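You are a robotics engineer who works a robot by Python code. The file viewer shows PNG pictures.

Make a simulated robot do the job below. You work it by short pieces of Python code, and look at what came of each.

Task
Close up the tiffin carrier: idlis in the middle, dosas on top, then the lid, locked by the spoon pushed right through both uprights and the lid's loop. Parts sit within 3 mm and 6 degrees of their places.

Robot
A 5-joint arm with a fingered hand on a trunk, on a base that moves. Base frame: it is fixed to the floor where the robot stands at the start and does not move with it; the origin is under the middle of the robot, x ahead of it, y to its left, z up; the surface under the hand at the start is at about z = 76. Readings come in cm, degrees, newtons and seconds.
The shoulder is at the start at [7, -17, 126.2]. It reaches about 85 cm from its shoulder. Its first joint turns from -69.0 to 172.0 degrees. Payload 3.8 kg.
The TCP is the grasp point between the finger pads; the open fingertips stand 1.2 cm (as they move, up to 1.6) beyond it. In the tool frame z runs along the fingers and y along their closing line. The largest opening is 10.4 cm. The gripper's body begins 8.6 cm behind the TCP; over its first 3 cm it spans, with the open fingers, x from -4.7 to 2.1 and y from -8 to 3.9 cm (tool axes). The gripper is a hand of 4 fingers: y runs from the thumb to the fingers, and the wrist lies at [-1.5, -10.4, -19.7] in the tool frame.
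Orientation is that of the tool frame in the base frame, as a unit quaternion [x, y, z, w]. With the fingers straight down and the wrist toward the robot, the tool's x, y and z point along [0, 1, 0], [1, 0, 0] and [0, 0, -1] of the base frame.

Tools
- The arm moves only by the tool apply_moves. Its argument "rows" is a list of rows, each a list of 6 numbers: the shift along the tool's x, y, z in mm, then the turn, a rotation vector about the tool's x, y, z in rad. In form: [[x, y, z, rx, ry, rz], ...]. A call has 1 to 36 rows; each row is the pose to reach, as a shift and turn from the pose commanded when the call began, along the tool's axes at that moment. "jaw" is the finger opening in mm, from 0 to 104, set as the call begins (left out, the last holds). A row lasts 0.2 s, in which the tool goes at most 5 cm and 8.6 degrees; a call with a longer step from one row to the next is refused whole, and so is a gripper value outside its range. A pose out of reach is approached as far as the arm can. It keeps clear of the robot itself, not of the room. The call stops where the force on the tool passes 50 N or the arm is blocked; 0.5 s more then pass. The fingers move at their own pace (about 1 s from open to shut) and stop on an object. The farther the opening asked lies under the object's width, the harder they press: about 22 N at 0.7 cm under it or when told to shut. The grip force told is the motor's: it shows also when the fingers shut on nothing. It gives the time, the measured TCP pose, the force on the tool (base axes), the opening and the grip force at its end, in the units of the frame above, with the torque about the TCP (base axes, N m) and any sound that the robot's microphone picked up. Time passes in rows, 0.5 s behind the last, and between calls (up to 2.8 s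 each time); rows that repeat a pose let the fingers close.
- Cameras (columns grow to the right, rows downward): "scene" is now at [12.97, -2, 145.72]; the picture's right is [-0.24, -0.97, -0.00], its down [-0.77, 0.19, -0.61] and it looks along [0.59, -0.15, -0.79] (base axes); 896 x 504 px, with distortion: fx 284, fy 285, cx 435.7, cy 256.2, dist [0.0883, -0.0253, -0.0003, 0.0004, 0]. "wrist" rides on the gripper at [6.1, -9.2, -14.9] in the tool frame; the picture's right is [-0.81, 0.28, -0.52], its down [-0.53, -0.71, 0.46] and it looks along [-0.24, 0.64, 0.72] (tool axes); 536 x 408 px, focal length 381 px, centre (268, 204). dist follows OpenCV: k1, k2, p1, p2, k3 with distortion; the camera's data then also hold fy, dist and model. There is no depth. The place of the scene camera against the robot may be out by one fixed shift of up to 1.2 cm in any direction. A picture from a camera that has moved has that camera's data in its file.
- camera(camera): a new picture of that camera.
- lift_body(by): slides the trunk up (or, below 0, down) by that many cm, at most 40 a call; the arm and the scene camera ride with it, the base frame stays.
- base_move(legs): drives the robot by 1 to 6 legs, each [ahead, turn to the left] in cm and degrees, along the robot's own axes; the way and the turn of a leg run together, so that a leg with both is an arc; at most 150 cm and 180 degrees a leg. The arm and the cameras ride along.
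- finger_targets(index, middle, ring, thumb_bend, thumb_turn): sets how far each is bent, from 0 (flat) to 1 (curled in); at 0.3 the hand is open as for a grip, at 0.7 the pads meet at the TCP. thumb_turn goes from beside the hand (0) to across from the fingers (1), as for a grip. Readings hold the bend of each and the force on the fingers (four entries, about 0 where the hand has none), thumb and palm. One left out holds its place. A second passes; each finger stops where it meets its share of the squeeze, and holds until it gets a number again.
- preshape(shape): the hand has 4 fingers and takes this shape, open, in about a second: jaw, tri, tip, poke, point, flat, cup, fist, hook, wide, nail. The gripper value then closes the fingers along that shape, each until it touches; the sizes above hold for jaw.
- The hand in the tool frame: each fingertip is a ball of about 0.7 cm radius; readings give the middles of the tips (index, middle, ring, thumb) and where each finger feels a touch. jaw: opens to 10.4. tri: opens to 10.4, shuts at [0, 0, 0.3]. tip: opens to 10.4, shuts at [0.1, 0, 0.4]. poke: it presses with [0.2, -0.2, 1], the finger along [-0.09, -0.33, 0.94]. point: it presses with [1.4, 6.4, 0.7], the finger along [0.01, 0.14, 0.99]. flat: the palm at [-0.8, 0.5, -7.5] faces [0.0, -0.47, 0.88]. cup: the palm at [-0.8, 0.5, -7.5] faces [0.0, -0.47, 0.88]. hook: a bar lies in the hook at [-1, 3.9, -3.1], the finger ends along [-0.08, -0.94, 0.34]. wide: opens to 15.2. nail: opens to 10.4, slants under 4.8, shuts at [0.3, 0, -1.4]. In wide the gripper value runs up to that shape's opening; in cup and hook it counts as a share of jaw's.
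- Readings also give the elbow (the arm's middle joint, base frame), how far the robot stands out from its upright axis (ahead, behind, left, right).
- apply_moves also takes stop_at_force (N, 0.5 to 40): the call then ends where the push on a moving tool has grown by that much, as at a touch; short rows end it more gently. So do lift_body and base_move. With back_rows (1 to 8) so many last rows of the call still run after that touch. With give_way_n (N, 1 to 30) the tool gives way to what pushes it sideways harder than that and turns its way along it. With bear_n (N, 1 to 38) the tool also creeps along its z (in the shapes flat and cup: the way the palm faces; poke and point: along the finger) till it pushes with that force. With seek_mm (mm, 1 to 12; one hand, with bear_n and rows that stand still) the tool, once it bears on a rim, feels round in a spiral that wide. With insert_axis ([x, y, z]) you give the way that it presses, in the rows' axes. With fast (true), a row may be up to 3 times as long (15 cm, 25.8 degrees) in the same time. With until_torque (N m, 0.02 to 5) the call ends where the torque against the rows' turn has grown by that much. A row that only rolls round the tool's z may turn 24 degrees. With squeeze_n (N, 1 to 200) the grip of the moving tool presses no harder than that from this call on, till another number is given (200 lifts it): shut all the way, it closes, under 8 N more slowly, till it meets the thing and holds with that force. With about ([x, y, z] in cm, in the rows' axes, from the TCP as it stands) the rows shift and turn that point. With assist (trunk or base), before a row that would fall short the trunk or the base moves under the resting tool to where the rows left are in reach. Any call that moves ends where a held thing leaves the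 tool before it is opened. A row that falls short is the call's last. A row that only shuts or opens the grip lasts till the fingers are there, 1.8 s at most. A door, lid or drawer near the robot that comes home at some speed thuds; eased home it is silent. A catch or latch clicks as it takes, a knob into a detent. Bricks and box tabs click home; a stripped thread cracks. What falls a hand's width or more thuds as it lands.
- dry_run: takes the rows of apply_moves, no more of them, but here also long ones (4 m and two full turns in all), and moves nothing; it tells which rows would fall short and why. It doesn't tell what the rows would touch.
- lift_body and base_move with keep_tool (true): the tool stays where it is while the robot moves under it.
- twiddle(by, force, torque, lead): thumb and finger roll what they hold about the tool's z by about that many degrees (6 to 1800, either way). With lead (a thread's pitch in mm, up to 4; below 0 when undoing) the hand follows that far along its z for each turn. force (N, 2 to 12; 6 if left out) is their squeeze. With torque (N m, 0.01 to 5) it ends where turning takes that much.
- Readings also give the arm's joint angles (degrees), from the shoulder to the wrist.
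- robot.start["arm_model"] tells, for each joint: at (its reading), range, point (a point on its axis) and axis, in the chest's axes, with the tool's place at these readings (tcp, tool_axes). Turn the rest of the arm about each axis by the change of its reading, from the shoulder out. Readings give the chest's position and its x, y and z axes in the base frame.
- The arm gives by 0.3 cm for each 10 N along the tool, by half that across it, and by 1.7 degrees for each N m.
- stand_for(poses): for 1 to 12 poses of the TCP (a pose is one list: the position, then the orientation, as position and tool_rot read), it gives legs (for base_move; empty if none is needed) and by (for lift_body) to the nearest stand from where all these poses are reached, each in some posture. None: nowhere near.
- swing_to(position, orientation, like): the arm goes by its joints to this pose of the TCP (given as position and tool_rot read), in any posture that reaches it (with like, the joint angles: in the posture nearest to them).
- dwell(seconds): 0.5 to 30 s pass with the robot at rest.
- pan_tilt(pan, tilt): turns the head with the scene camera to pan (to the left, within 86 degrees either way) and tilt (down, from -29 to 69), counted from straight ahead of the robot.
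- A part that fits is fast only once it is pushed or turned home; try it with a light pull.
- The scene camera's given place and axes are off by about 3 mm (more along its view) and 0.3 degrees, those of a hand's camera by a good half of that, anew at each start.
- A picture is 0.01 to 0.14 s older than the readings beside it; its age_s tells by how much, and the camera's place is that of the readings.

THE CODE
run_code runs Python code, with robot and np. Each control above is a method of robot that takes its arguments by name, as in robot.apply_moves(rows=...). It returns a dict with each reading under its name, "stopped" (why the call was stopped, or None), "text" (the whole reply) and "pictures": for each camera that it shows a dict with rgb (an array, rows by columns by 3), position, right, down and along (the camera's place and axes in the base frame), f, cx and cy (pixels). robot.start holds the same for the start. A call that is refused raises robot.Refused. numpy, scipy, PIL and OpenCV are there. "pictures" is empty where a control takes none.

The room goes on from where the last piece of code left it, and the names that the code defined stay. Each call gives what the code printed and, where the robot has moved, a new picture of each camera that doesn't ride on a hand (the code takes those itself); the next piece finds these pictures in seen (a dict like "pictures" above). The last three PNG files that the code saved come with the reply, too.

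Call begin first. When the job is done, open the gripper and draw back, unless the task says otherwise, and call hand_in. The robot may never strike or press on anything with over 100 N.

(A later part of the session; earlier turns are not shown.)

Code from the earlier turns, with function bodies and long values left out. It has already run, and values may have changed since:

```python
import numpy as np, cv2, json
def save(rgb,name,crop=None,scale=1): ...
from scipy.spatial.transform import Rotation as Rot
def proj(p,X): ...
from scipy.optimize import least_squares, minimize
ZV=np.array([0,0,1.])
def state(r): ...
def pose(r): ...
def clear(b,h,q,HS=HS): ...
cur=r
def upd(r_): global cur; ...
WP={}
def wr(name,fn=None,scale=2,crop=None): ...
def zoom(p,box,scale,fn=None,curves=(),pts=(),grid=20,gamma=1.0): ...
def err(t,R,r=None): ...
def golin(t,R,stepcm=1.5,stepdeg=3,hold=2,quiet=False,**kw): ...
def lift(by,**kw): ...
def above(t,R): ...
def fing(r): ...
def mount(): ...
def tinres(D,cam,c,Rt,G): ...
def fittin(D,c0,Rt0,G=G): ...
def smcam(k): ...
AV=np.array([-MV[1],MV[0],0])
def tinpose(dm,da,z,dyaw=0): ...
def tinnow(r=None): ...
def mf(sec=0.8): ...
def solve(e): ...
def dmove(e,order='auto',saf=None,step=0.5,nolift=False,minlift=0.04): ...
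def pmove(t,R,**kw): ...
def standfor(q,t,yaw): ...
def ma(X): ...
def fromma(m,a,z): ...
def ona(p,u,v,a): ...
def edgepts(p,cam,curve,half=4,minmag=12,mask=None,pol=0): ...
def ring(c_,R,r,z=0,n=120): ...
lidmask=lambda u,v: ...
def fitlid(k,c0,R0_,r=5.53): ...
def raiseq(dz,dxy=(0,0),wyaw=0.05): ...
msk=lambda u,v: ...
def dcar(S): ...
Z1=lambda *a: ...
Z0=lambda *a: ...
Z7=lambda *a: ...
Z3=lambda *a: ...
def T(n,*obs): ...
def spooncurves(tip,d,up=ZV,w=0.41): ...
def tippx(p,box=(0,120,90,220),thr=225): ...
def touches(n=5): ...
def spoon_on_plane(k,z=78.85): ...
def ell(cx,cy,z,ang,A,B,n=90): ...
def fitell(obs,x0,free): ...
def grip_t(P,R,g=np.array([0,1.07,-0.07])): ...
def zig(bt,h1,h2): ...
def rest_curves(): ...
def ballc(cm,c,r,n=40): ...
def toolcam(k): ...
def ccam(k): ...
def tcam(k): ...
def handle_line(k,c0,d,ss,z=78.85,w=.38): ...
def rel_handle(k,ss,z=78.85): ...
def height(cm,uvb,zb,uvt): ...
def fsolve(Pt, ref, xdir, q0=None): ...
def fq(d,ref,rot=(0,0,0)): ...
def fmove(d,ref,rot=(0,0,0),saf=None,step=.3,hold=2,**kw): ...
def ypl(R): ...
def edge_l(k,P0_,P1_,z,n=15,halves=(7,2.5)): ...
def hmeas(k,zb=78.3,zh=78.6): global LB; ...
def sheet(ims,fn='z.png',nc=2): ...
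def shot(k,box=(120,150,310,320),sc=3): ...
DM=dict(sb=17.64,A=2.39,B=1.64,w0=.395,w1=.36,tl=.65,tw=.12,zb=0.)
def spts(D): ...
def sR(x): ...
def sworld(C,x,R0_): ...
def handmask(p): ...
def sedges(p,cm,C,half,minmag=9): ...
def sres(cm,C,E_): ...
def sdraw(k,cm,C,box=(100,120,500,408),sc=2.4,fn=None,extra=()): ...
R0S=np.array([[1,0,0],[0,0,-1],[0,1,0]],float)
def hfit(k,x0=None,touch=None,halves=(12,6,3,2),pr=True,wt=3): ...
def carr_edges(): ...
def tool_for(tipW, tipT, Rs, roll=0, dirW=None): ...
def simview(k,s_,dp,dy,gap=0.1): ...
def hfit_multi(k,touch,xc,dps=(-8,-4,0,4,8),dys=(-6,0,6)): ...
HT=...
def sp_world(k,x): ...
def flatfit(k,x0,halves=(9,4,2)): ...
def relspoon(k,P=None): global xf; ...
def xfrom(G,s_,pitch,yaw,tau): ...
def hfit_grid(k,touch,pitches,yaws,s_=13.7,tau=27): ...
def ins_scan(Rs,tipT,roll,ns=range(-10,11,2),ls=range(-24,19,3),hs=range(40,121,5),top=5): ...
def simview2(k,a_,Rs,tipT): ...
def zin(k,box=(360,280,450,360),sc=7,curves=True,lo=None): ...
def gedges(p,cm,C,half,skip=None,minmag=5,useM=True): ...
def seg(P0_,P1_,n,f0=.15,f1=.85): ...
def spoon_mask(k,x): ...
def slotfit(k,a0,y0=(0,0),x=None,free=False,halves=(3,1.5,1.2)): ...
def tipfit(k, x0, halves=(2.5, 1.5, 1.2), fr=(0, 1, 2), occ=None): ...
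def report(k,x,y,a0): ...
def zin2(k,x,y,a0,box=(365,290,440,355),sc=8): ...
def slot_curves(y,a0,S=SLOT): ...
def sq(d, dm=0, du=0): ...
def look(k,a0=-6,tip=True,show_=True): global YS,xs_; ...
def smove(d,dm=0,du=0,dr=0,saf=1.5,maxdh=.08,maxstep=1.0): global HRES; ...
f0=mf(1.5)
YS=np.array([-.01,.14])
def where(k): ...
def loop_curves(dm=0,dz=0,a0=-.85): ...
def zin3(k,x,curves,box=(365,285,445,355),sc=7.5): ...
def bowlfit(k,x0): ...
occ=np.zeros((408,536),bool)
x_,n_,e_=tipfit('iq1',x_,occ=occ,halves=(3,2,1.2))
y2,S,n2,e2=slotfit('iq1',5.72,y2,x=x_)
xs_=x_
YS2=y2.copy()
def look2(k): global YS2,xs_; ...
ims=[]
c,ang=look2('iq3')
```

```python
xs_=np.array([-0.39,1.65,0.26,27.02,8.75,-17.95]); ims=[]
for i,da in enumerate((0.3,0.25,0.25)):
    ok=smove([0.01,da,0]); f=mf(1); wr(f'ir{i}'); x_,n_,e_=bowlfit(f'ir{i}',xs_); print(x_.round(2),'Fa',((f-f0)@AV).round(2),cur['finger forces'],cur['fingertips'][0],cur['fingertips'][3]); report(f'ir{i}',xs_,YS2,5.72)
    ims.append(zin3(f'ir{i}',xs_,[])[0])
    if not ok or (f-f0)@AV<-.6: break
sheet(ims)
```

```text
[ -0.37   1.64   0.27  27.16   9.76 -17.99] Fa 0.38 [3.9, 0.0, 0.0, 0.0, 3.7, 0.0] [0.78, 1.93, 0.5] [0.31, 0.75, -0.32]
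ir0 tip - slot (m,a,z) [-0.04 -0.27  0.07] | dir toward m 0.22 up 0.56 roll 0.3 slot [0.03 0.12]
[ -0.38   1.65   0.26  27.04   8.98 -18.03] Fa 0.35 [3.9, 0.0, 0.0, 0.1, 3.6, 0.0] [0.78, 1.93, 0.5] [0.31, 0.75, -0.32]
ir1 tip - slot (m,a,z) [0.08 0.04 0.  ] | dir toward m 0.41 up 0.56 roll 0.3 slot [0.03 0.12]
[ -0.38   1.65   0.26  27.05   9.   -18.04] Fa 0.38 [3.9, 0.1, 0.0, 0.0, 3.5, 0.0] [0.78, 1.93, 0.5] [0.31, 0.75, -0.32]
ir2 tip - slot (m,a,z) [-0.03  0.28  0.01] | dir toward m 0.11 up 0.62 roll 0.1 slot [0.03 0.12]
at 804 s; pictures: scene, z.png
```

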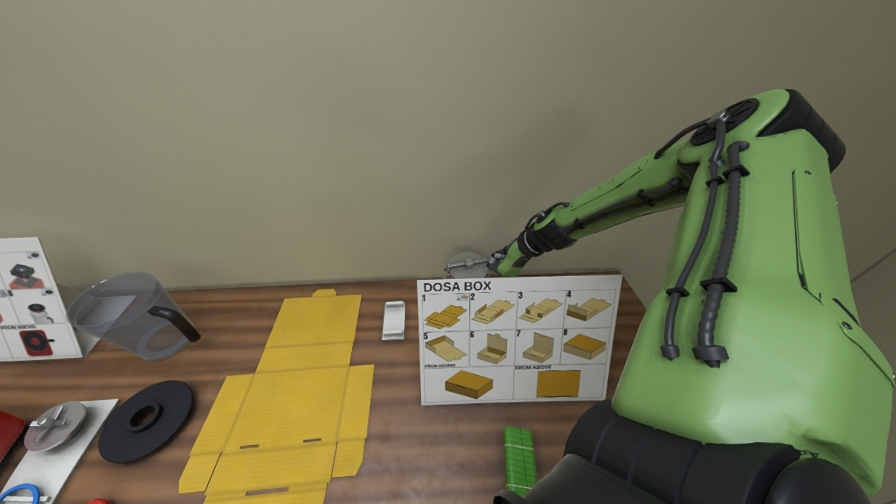

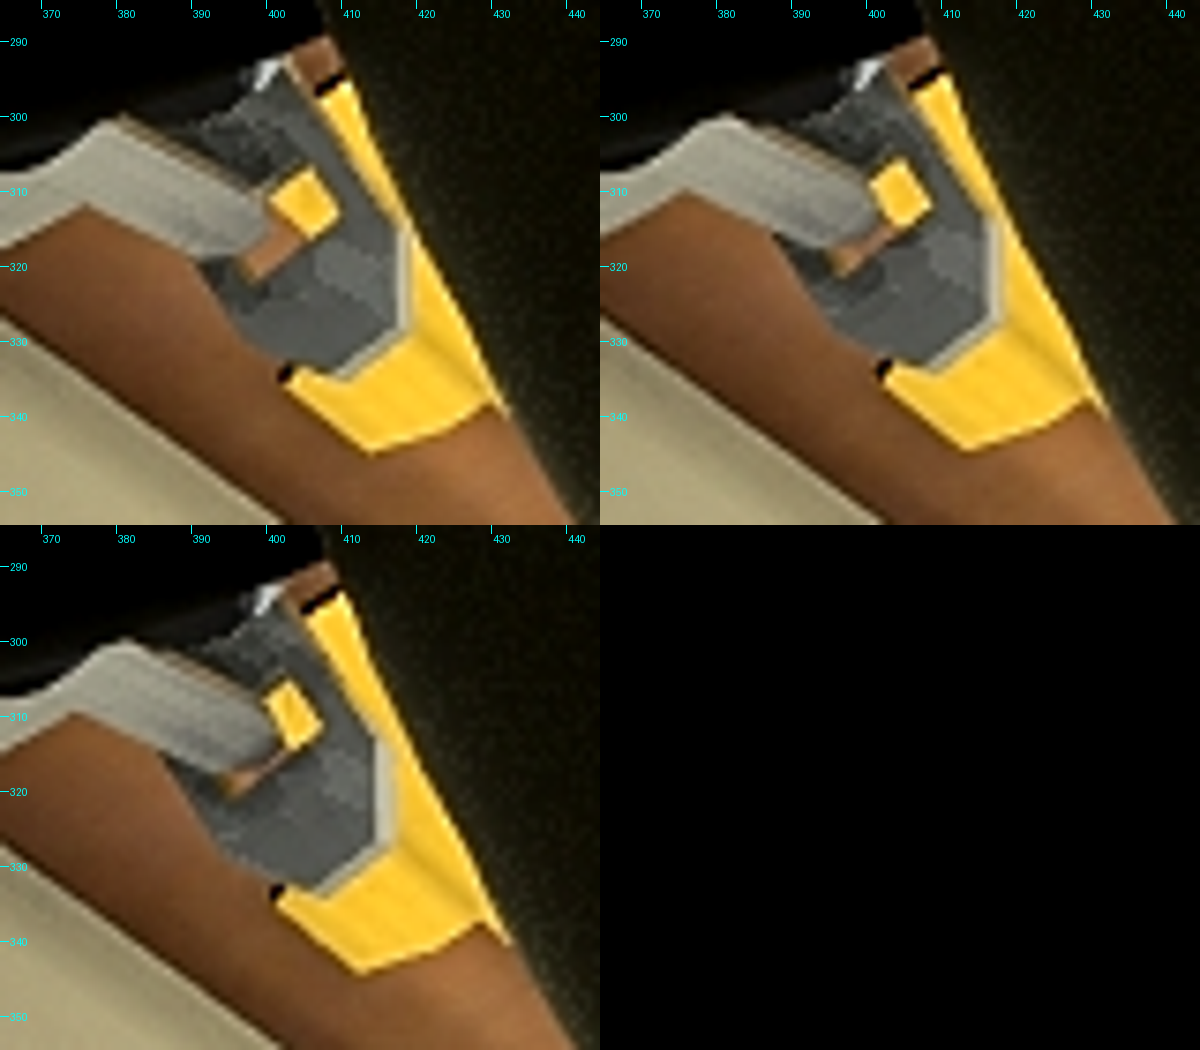

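```python
ims=[]; f0=np.array([0,0.05,-.35])
for i,da in enumerate((0.25,0.2,0.15)):
    ok=smove([0,da,0],saf=1.2); f=mf(1.2); wr(f'is{i}'); x_,n_,e_=bowlfit(f'is{i}',xs_); print(x_.round(2),'Fa',((f-f0)@AV).round(2),f,cur['finger forces'],cur['touch']); report(f'is{i}',xs_,YS2,5.72)
    ims.append(zin3(f'is{i}',xs_,[])[0])
    if not ok or (f-f0)@AV<-.5: break
sheet(ims); save(WP[f'is{i}']['rgb'],'w.png',None,2)
upd(robot.pan_tilt(pan=-36,tilt=42)); ps=robot.camera(camera='scene')['pictures']['scene']; uv=proj(ps,fromma(0,-3,91)[None])[0].astype(int); zoom(ps,(uv[0]-55,uv[1]-35,uv[0]+55,uv[1]+35),9,'s.png')
```

```text
[ -0.38   1.65   0.26  27.05   9.03 -18.05] Fa -0.04 [ 0.09  0.04 -0.54] [4.0, 0.1, 0.1, 0.0, 3.6, 0.0] [[0.64, 1.64, 0.16], None, None, [0.52, 1.31, -0.05]]
is0 tip - slot (m,a,z) [-0.01  0.54  0.03] | dir toward m 0.20 up 0.61 roll 0.3 slot [0.03 0.12]
[ -0.37   1.65   0.27  27.04   9.26 -18.44] Fa 0.32 [-0.26  0.29 -0.2 ] [4.0, 0.0, 0.0, 0.0, 3.6, 0.1] [[0.57, 1.62, 0.07], None, None, [0.45, 1.31, -0.02]]
is1 tip - slot (m,a,z) [-0.16  0.73  0.09] | dir toward m 0.07 up 0.66 roll 0.3 slot [0.03 0.12]
[ -0.38   1.65   0.27  27.14   9.65 -18.02] Fa 0.04 [ 0.29  0.21 -0.41] [3.8, 0.0, 0.0, 0.0, 3.4, 0.1] [[0.62, 1.64, 0.14], None, None, [0.54, 1.32, 0.06]]
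is2 tip - slot (m,a,z) [0.1  0.88 0.04] | dir toward m 0.40 up 0.61 roll 0.2 slot [0.03 0.12]
at 813 s; pictures: scene, z.png, w.png, s.png
```

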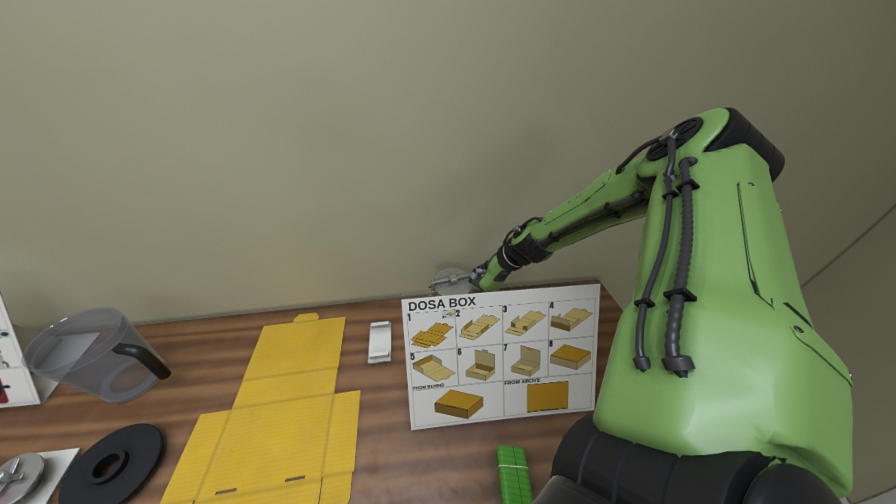

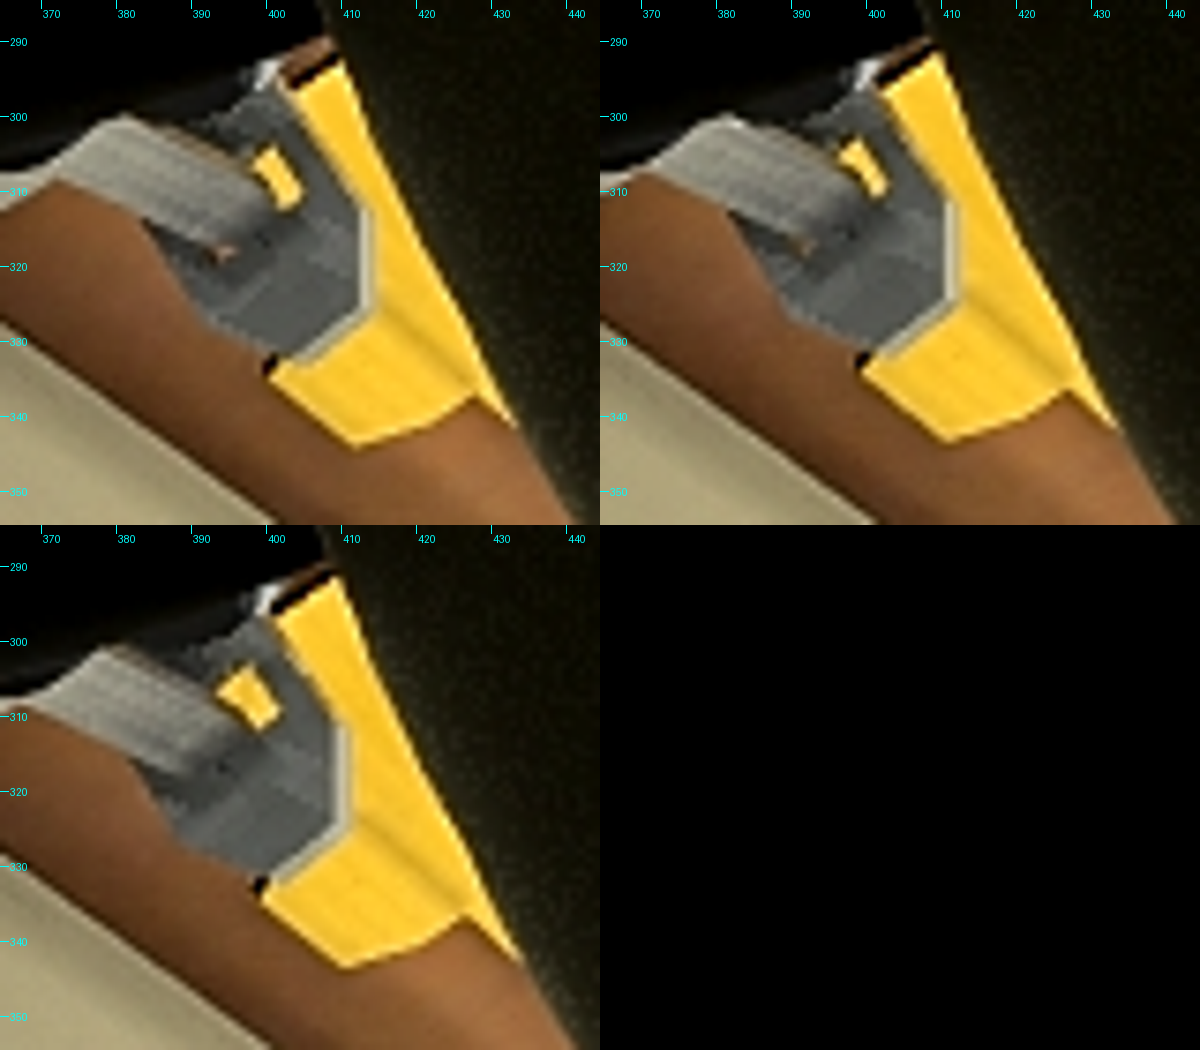

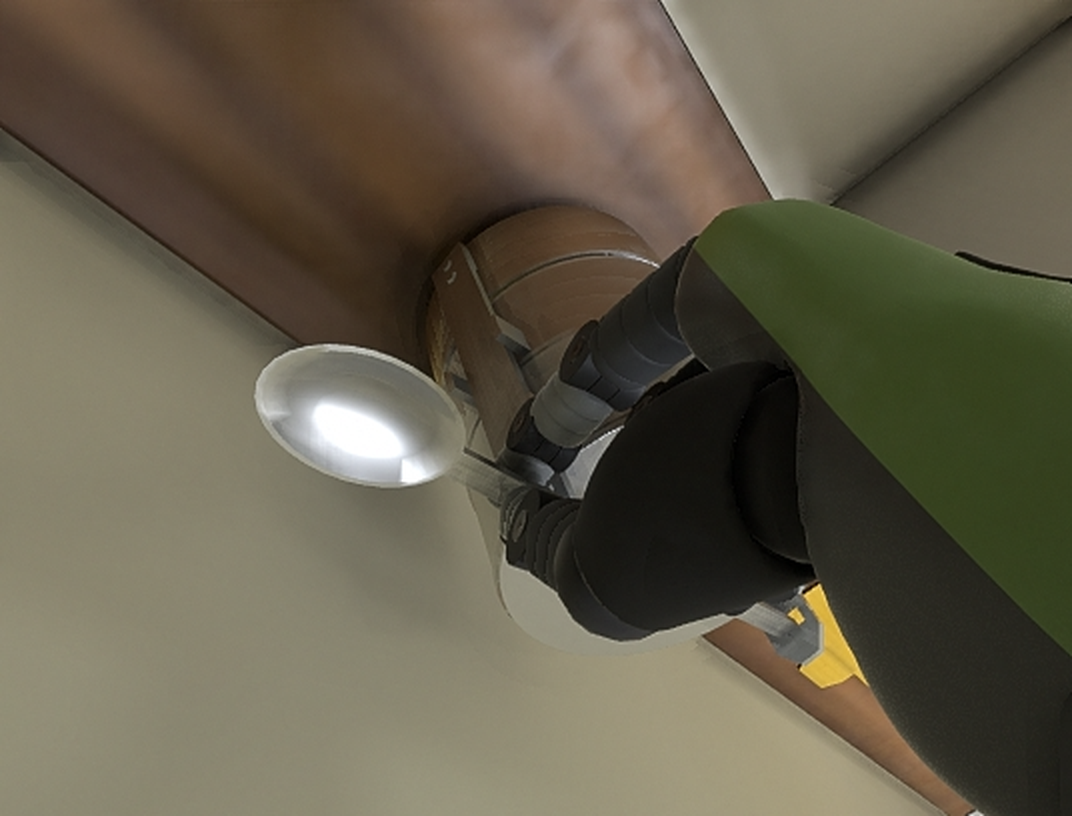

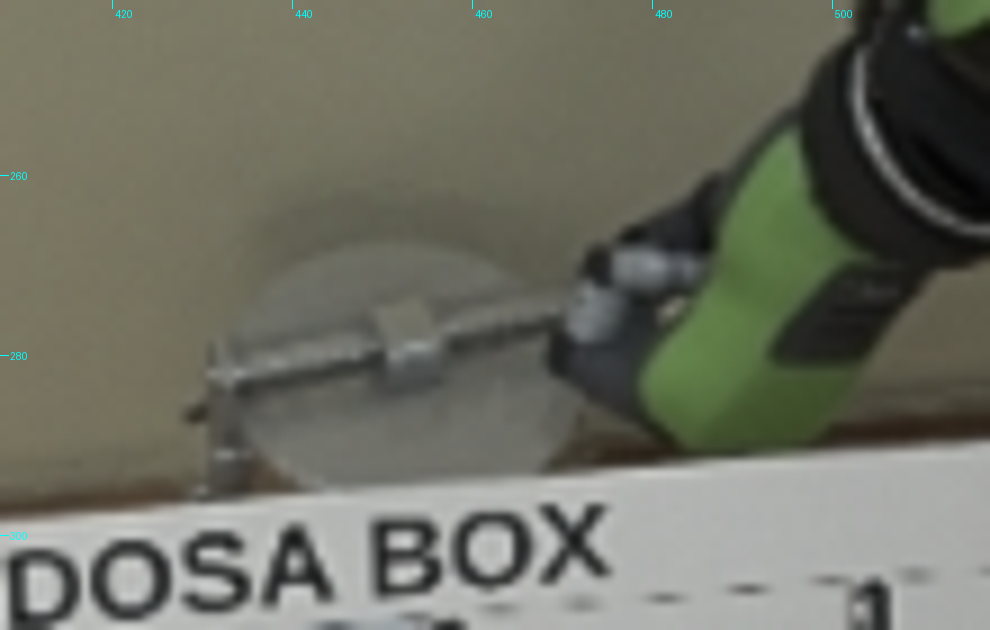

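```python
ims=[]
for kw in (dict(index=0.615),dict(thumb_bend=0.745),dict(index=0.585,thumb_bend=0.7)):
    upd(robot.finger_targets(**kw)); f=mf(.8); print(kw,f,cur['finger forces'],cur['fingertips'][0],cur['fingertips'][3],cur.get('touch'))
    k='it%d'%len(ims); wr(k); ims.append(zoom(ccam(k),(110,150,450,360),3,None,gamma=.8))
sheet(ims[1:],nc=1)
```

```text
{'index': 0.615} [ 1.18 -1.61 -0.29] [2.6, 0.0, 0.0, 0.0, 0.6, 0.0] [0.45, 2.31, 0.5] [0.29, 0.83, -0.33] [[0.26, 2.26, 0.62], None, None, [0.51, 1.59, -0.09]]
{'thumb_bend': 0.745} [ 0.77 -0.91 -0.73] [1.6, 0.0, 0.1, 0.1, 0.0, 0.0] [0.45, 2.31, 0.5] [0.08, 0.16, 0.03] [[0.09, 2.26, 0.63], None, None, None]
{'index': 0.585, 'thumb_bend': 0.7} [-0.02 -0.11 -0.36] [0.6, 0.0, 0.0, 0.1, 0.0, 0.0] [0.61, 2.34, 0.25] [-0.07, -0.81, 0.27] [[0.17, 2.03, 0.35], None, None, None]
at 819 s; pictures: scene, z.png
```

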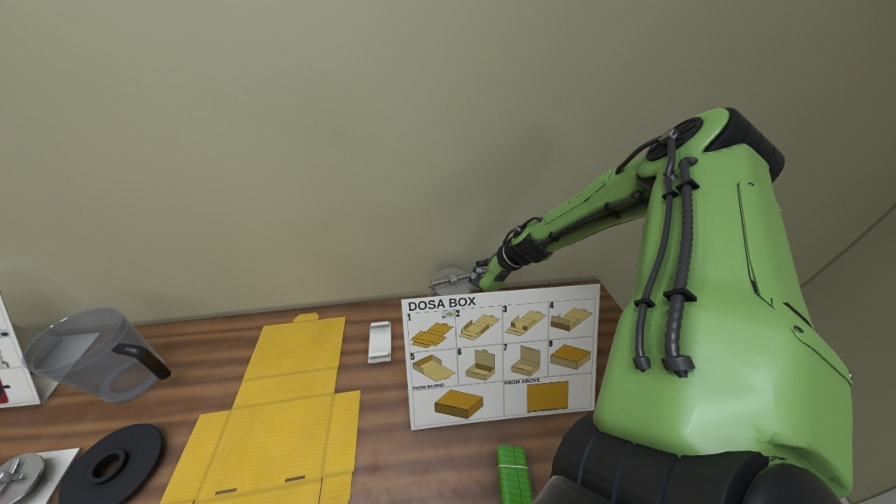

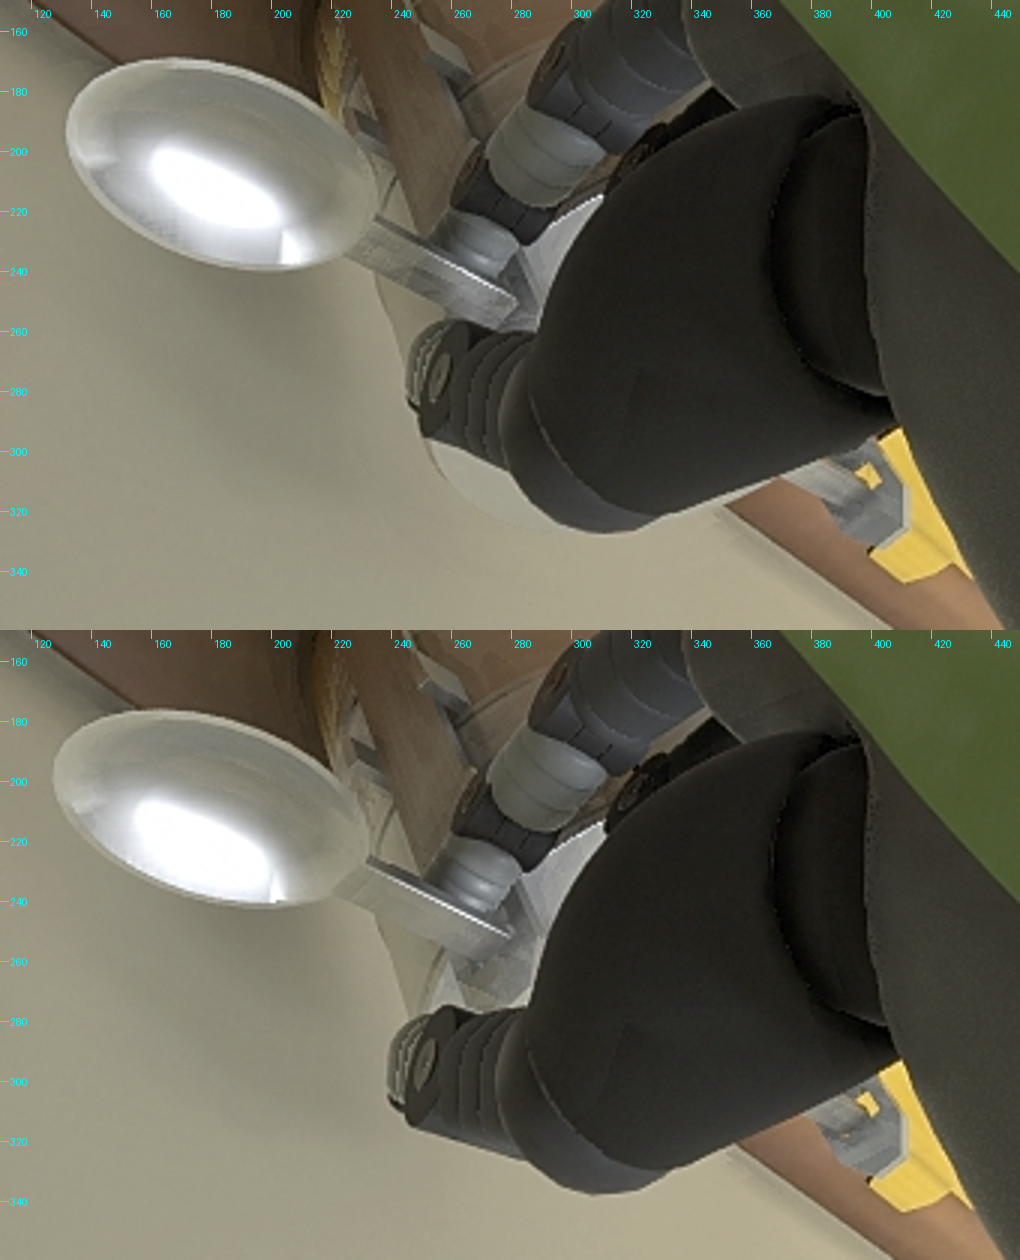

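```python
ims=[zin3('it2',xs_,[])[0]]
print(clear(*state(cur),HT))
smove([-0.5,-0.08,-0.12],saf=2); f=mf(.6); print(f,cur['finger forces'],cur.get('touch')); wr('iu0'); ims.append(zin3('iu0',xs_,[])[0])
smove([-1.1,-0.1,0],saf=2,maxdh=.15); f=mf(.6); print(f,cur['finger forces'],cur.get('touch')); wr('iu1'); ims.append(zin3('iu1',xs_,[])[0])
print(clear(*state(cur),HT))
sheet(ims); zoom(ccam('iu1'),(90,150,450,380),3,'w.png',gamma=.8);
```

```text
{'sign': np.float64(4.521086806602349), 'wall': np.float64(6.472328592426322), 'table': np.float64(13.958124095253629)}
[0.4  0.2  0.04] [0.1, 0.1, 0.0, 0.1, 0.0, 0.1] None
[ 0.42 -0.16 -0.02] [0.1, 0.0, 0.0, 0.1, 0.0, 0.1] None
{'sign': np.float64(3.0163001577363717), 'wall': np.float64(7.9791927482271205), 'table': np.float64(13.703270894943065)}
at 839 s; pictures: scene, z.png, w.png
```

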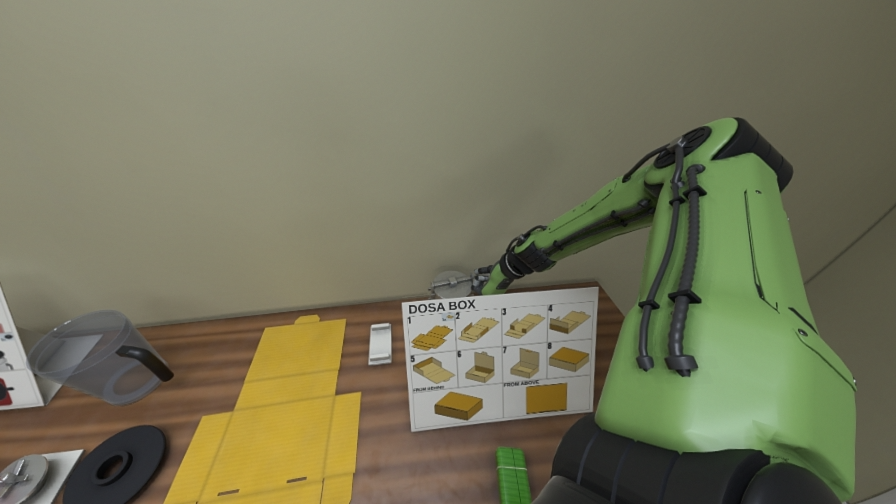

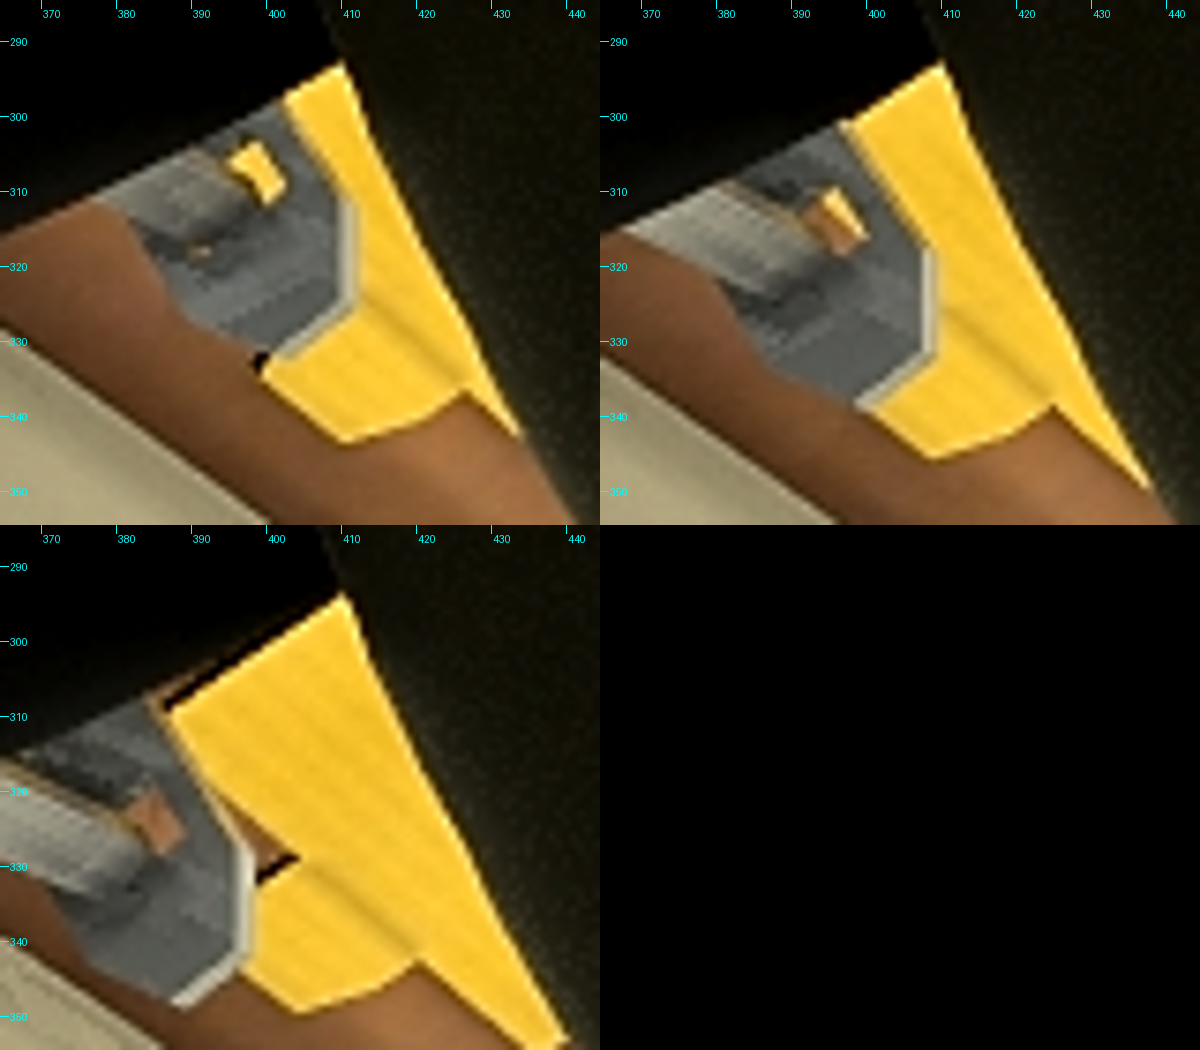

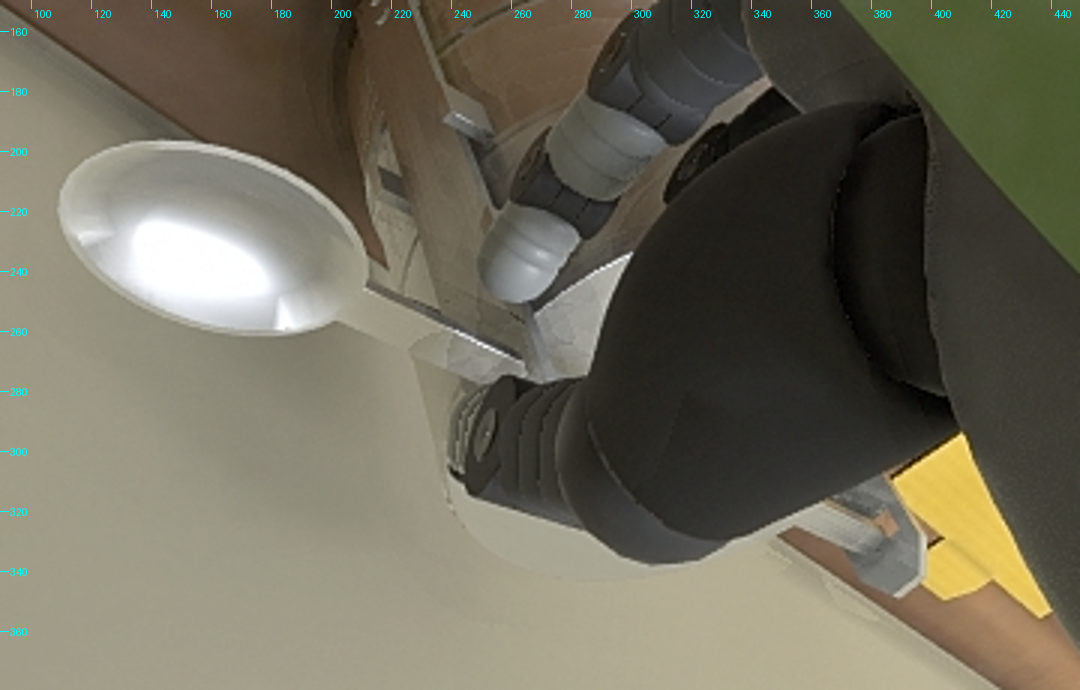

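```python
def spoon_in(v,pitch):
    # v: a of the tip, m at the first slot, yaw, z of the top face at the first slot
    d=Rot.from_rotvec(np.radians(-v[2]*ZV)).apply(AV*np.cos(np.radians(pitch))+ZV*np.sin(np.radians(pitch))); ex=-d; ey=np.cross(ZV,ex); ey/=np.linalg.norm(ey); Rw=np.stack([ex,ey,np.cross(ex,ey)],1)
    return fromma(v[1],-5.86,v[3])+d*(v[0]+5.86),Rw
def wfit(k,v0,pitch=1.5,smin=None,halves=(6,3,1.5)):
    cm=ccam(k); v=np.array(v0,float); C0=spts(DM)[:1]; M=handmask(WP[k])
    CW=lambda v:[spoon_in(v,pitch)[0]+c_@spoon_in(v,pitch)[1].T for c_ in C0]
    for half in halves:
        E_=gedges(WP[k],cm,CW(v),half,M,useM=False)
        o=least_squares(lambda y:sres(cm,CW(np.r_[y,v[2:]]),E_),v[:2],loss='soft_l1',f_scale=.2); v[:2]=o.x
    tp_,Rw=spoon_in(v,pitch); print(k,v.round(2),len(E_),np.median(np.abs(o.fun)).round(2),'end',ma(tp_+20.59*Rw[:,0]).round(2),'root',ma(tp_+15.67*Rw[:,0]).round(2))
    return v,CW(v)
vv,C=wfit('iu1',[6.4,.1,0,91.4])
IDX=np.array([.61,2.28,.33]); t,R=pose(cur); print(ma(t+R@IDX))
smove([-.7,-1.0,0],saf=2,maxdh=.3); print(clear(*state(cur),HT))
smove([-.5,-1.5,0],saf=2,maxdh=.3); print(clear(*state(cur),HT))
smove([0,-6.1,0],saf=2,maxdh=.3,maxstep=2); print(clear(*state(cur),HT))
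t,R=pose(cur); print(ma(t+R@IDX)); wr('iu2'); vv,C=wfit('iu2',vv)
zoom(ccam('iu2'),(150,150,536,408),2.8,'z.png',curves=C,gamma=.8);
```

```text
iu1 [ 6.53 -0.24  0.   91.4 ] 38 0.19 end [ -0.24 -14.06  91.19] root [-0.24 -9.14 91.31]
[-1.591 -6.778 90.437]
{'sign': np.float64(2.6375314332185544), 'wall': np.float64(8.465639613224255), 'table': np.float64(13.822848725856394)}
{'sign': np.float64(2.2469746832713895), 'wall': np.float64(8.8136097025575), 'table': np.float64(13.60081381617636)}
{'sign': np.float64(3.4392152859479967), 'wall': np.float64(7.5743541386543), 'table': np.float64(13.804699530013798)}
[ -2.761 -15.456  90.499]
iu2 [ 6.49 -0.1   0.   91.4 ] 5 0.17 end [ -0.1  -14.1   91.18] root [-0.1  -9.18 91.31]
at 864 s; pictures: scene, z.png
```

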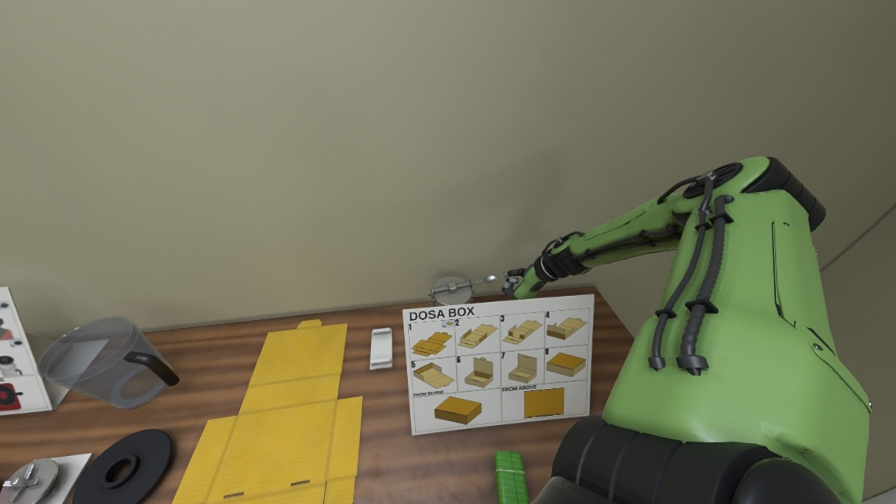

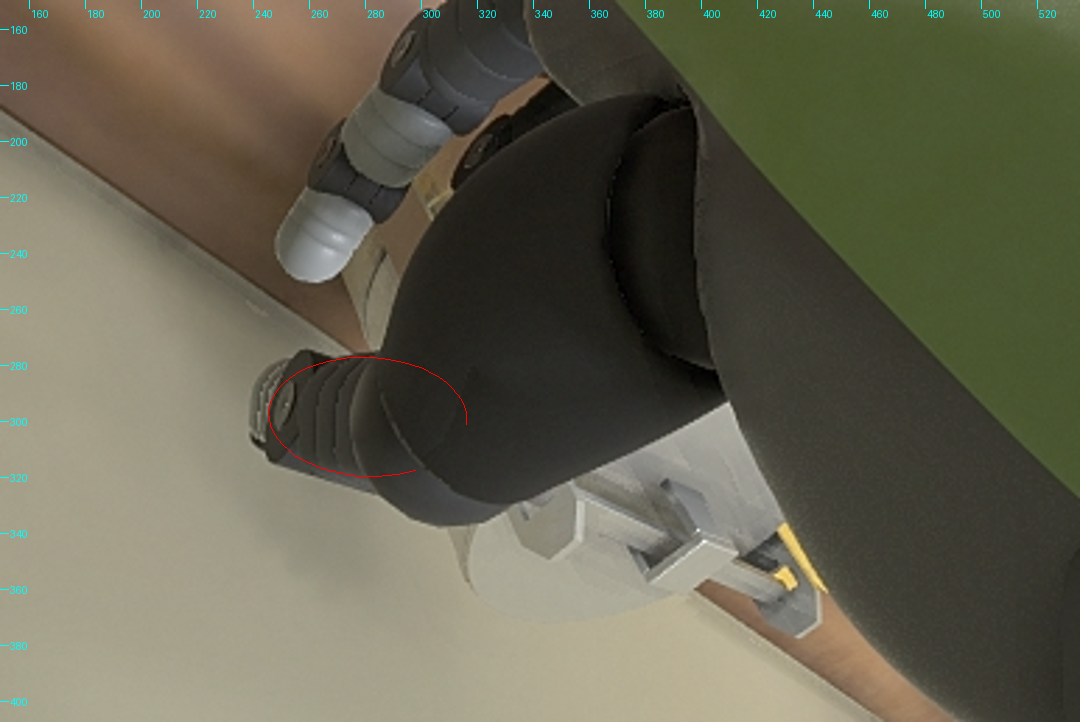

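```python
upd(robot.finger_targets(thumb_bend=0.45))
smove([2.85,-0.1,0.65],saf=2,maxdh=.35); t,R=pose(cur); print(ma(t+R@IDX),clear(*state(cur),HT),cur['finger forces'])
wr('iu3'); tp_,Rw=spoon_in([6.53,-.15,0,91.4],1.5); C=[tp_+c_@Rw.T for c_ in spts(DM)]
zoom(ccam('iu3'),(180,150,480,380),3.5,'z.png',curves=C,gamma=.8)
ps=robot.camera(camera='scene')['pictures']['scene']; uv=proj(ps,fromma(0,-6,91)[None])[0].astype(int); zoom(ps,(uv[0]-55,uv[1]-35,uv[0]+55,uv[1]+35),9,'s.png');
```

```text
[  0.017 -15.619  90.989] {'sign': np.float64(6.251325934809926), 'wall': np.float64(4.739521334527737), 'table': np.float64(14.320180633853914)} [0.0, 0.0, 0.0, 0.0, 0.0, 0.0]
at 878 s; pictures: scene, z.png, s.png
```

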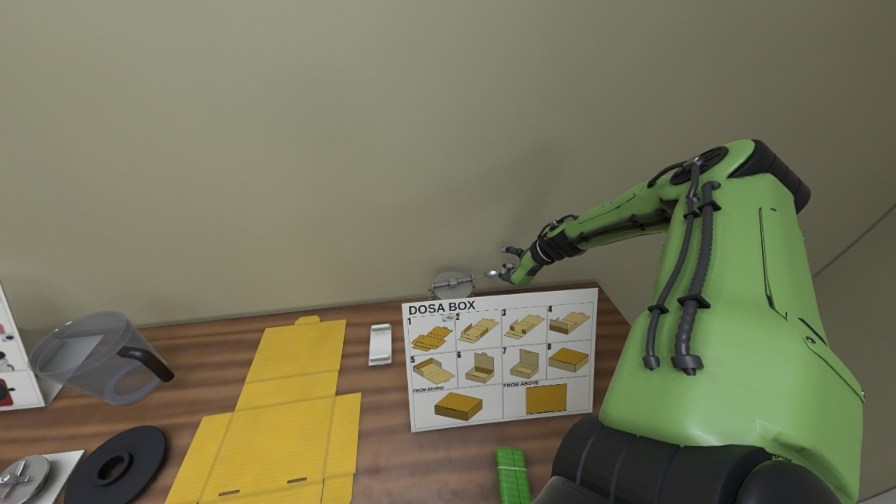

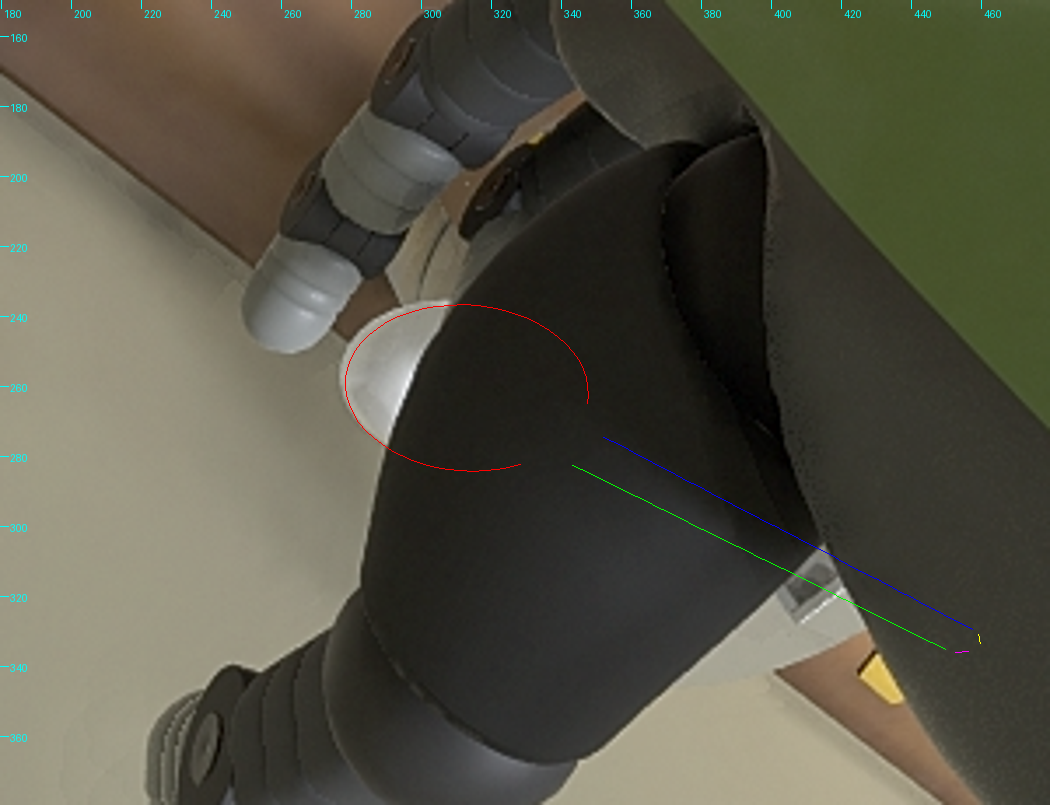

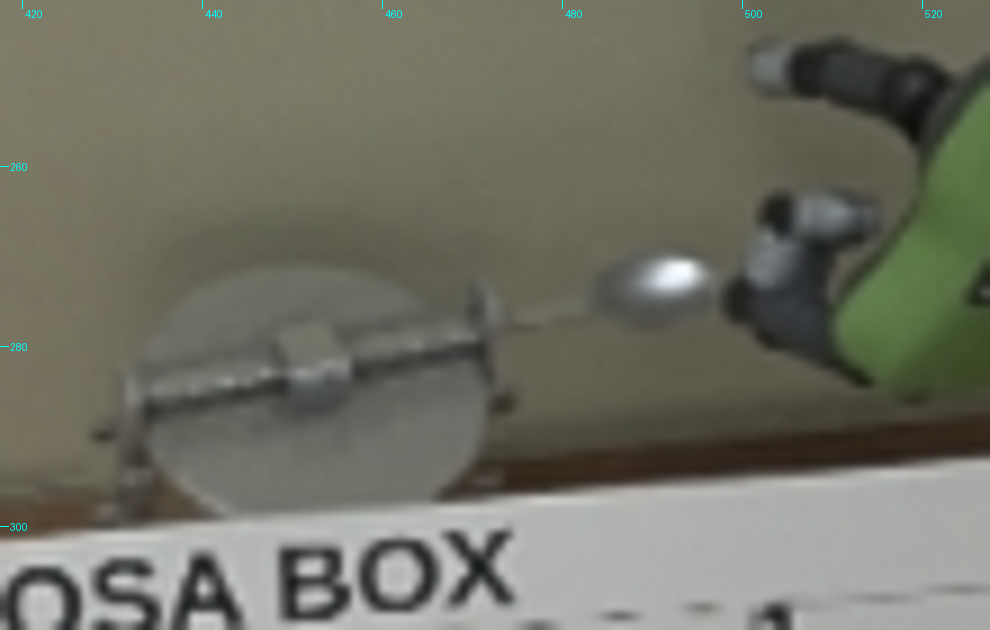

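```python
ims=[]; f0=mf(2); print(f0)
for i,da in enumerate((1.0,1.0,1.1)):
    t,R=pose(cur); P_=ma(t+R@IDX)
    ok=smove([.4*(0.05-P_[0]),da,.4*(91.15-P_[2])],saf=1.5,maxdh=.12); f=mf(1); t,R=pose(cur); print(ma(t+R@IDX).round(2),'Fa',((f-f0)@AV).round(2),cur['finger forces'],cur.get('touch'))
    wr(f'iv{i}'); ims.append(zoom(ccam(f'iv{i}'),(220,180,470,370),2.3,None,gamma=.8))
    if not ok or cur['finger forces'][0]>.7: break
sheet(ims)
ps=robot.camera(camera='scene')['pictures']['scene']; uv=proj(ps,fromma(0,-2,91)[None])[0].astype(int); zoom(ps,(uv[0]-55,uv[1]-35,uv[0]+55,uv[1]+35),9,'s.png');
```

```text
[0.01 0.06 0.14]
[  0.18 -14.53  91.18] Fa -0.32 [0.1, 0.0, 0.1, 0.0, 0.0, 0.0] None
[  0.22 -13.43  91.2 ] Fa -0.27 [0.0, 0.1, 0.0, 0.0, 0.1, 0.0] None
[ -0.05 -12.36  91.16] Fa -0.27 [0.0, 0.0, 0.0, 0.1, 0.0, 0.0] None
at 892 s; pictures: scene, z.png, s.png
```

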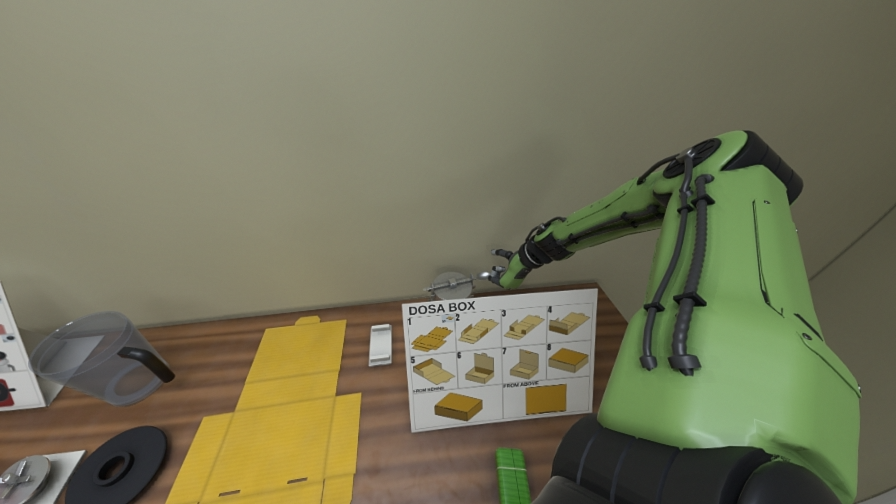

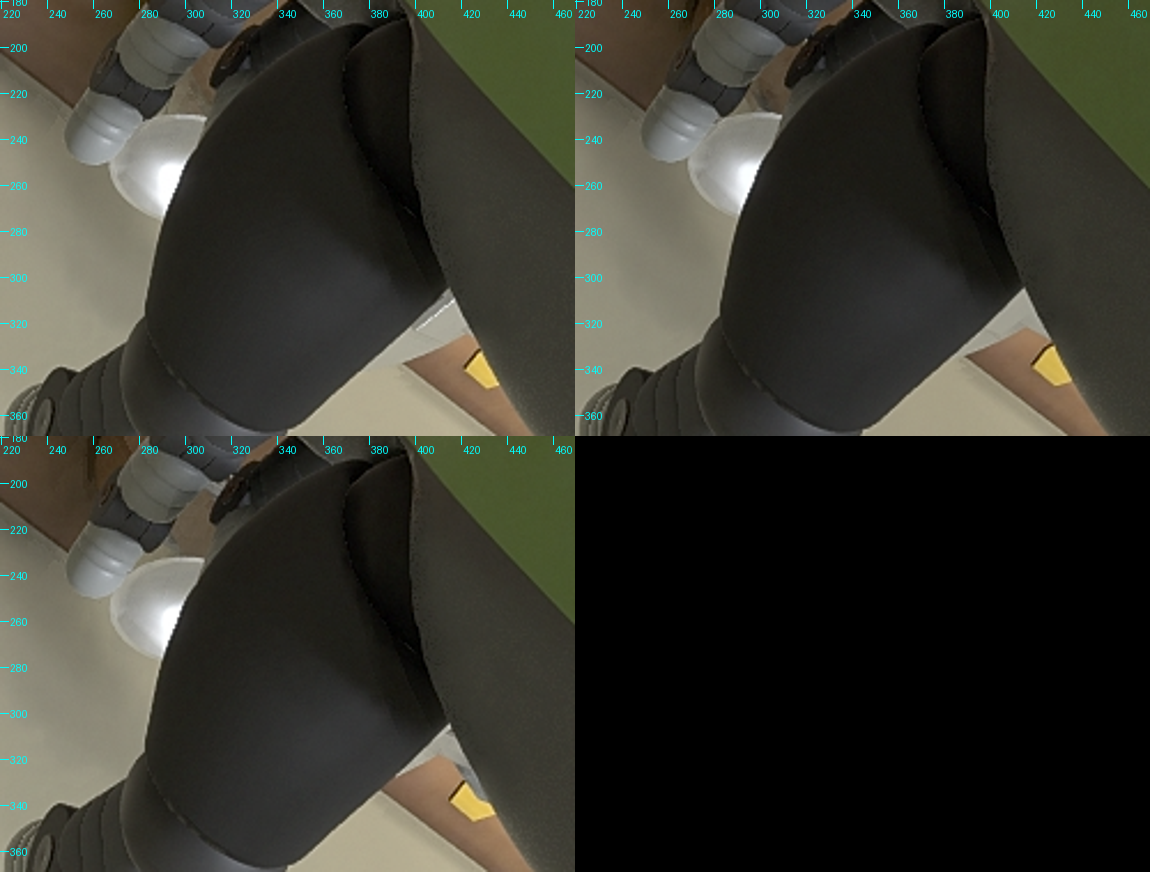

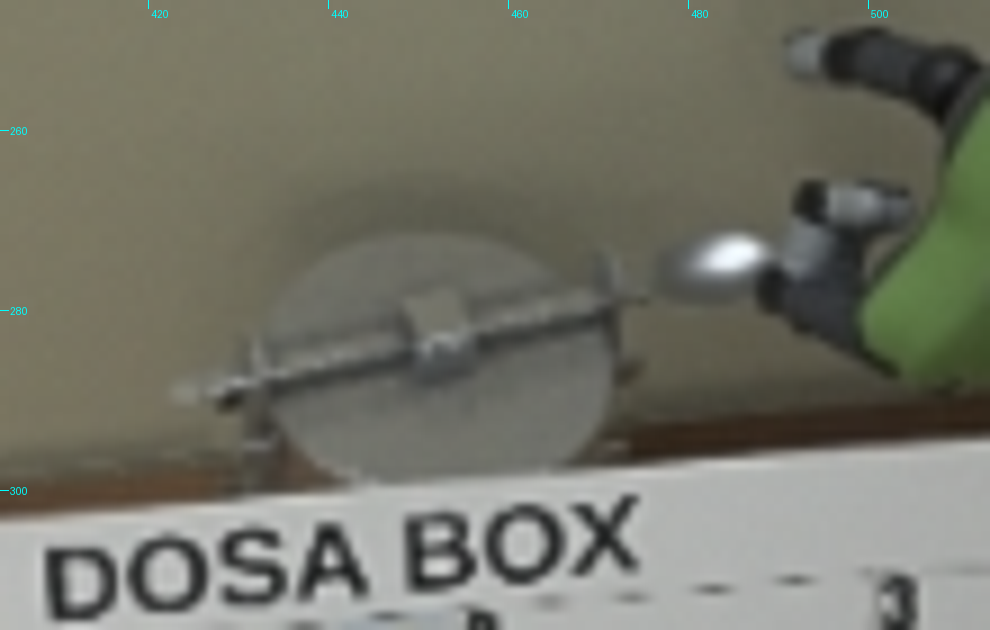

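```python
for i,da in enumerate((0.4,0.15,0.15,0.15,0.12,0.12,0.12,0.12,0.12)):
    ok=smove([0.02 if i<4 else 0,da,0],saf=1.5,maxdh=.12); f=mf(1); t,R=pose(cur); print(ma(t+R@IDX).round(2),'Fa',((f-f0)@AV).round(2),f,cur['finger forces'],cur.get('touch'))
    if not ok or cur['finger forces'][0]>.5: break
wr('iw'); zoom(ccam('iw'),(200,150,470,370),3.5,'z.png',gamma=.8)
ps=robot.camera(camera='scene')['pictures']['scene']; uv=proj(ps,fromma(0,-2,91)[None])[0].astype(int); zoom(ps,(uv[0]-55,uv[1]-35,uv[0]+55,uv[1]+35),9,'s.png');
```

```text
[ -0.06 -12.02  91.2 ] Fa -0.16 [ 0.04 -0.1   0.01] [0.2, 0.0, 0.0, 0.0, 0.0, 0.0] None
[ -0.09 -12.04  91.16] Fa -0.06 [ 0.19  0.07 -0.32] [0.1, 0.0, 0.0, 0.0, 0.0, 0.1] None
[  0.01 -11.73  91.18] Fa -0.14 [ 0.03 -0.08  0.  ] [0.0, 0.0, 0.0, 0.0, 0.1, 0.1] None
[ -0.05 -11.35  91.16] Fa -0.12 [0.18 0.   0.  ] [0.0, 0.1, 0.1, 0.0, 0.0, 0.1] None
[  0.12 -11.31  91.17] Fa -0.02 [0.17 0.1  0.09] [0.1, 0.0, 0.0, 0.0, 0.0, 0.0] None
[  0.14 -11.26  91.17] Fa -0.23 [ 0.1  -0.15 -0.19] [0.1, 0.0, 0.1, 0.0, 0.0, 0.0] None
[ -0.06 -11.12  91.28] Fa -0.9 [ 0.75 -0.61 -0.27] [0.3, 0.1, 0.0, 0.1, 0.0, 0.1] [[0.02, 2.26, 0.25], None, None, None]
[  0.08 -11.05  91.15] Fa -0.53 [ 0.32 -0.39 -0.26] [0.2, 0.0, 0.0, 0.0, 0.1, 0.0] None
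[  0.12 -10.75  91.29] Fa -0.47 [ 0.14 -0.39 -0.52] [0.2, 0.1, 0.0, 0.0, 0.0, 0.1] None
at 913 s; pictures: scene, z.png, s.png
```

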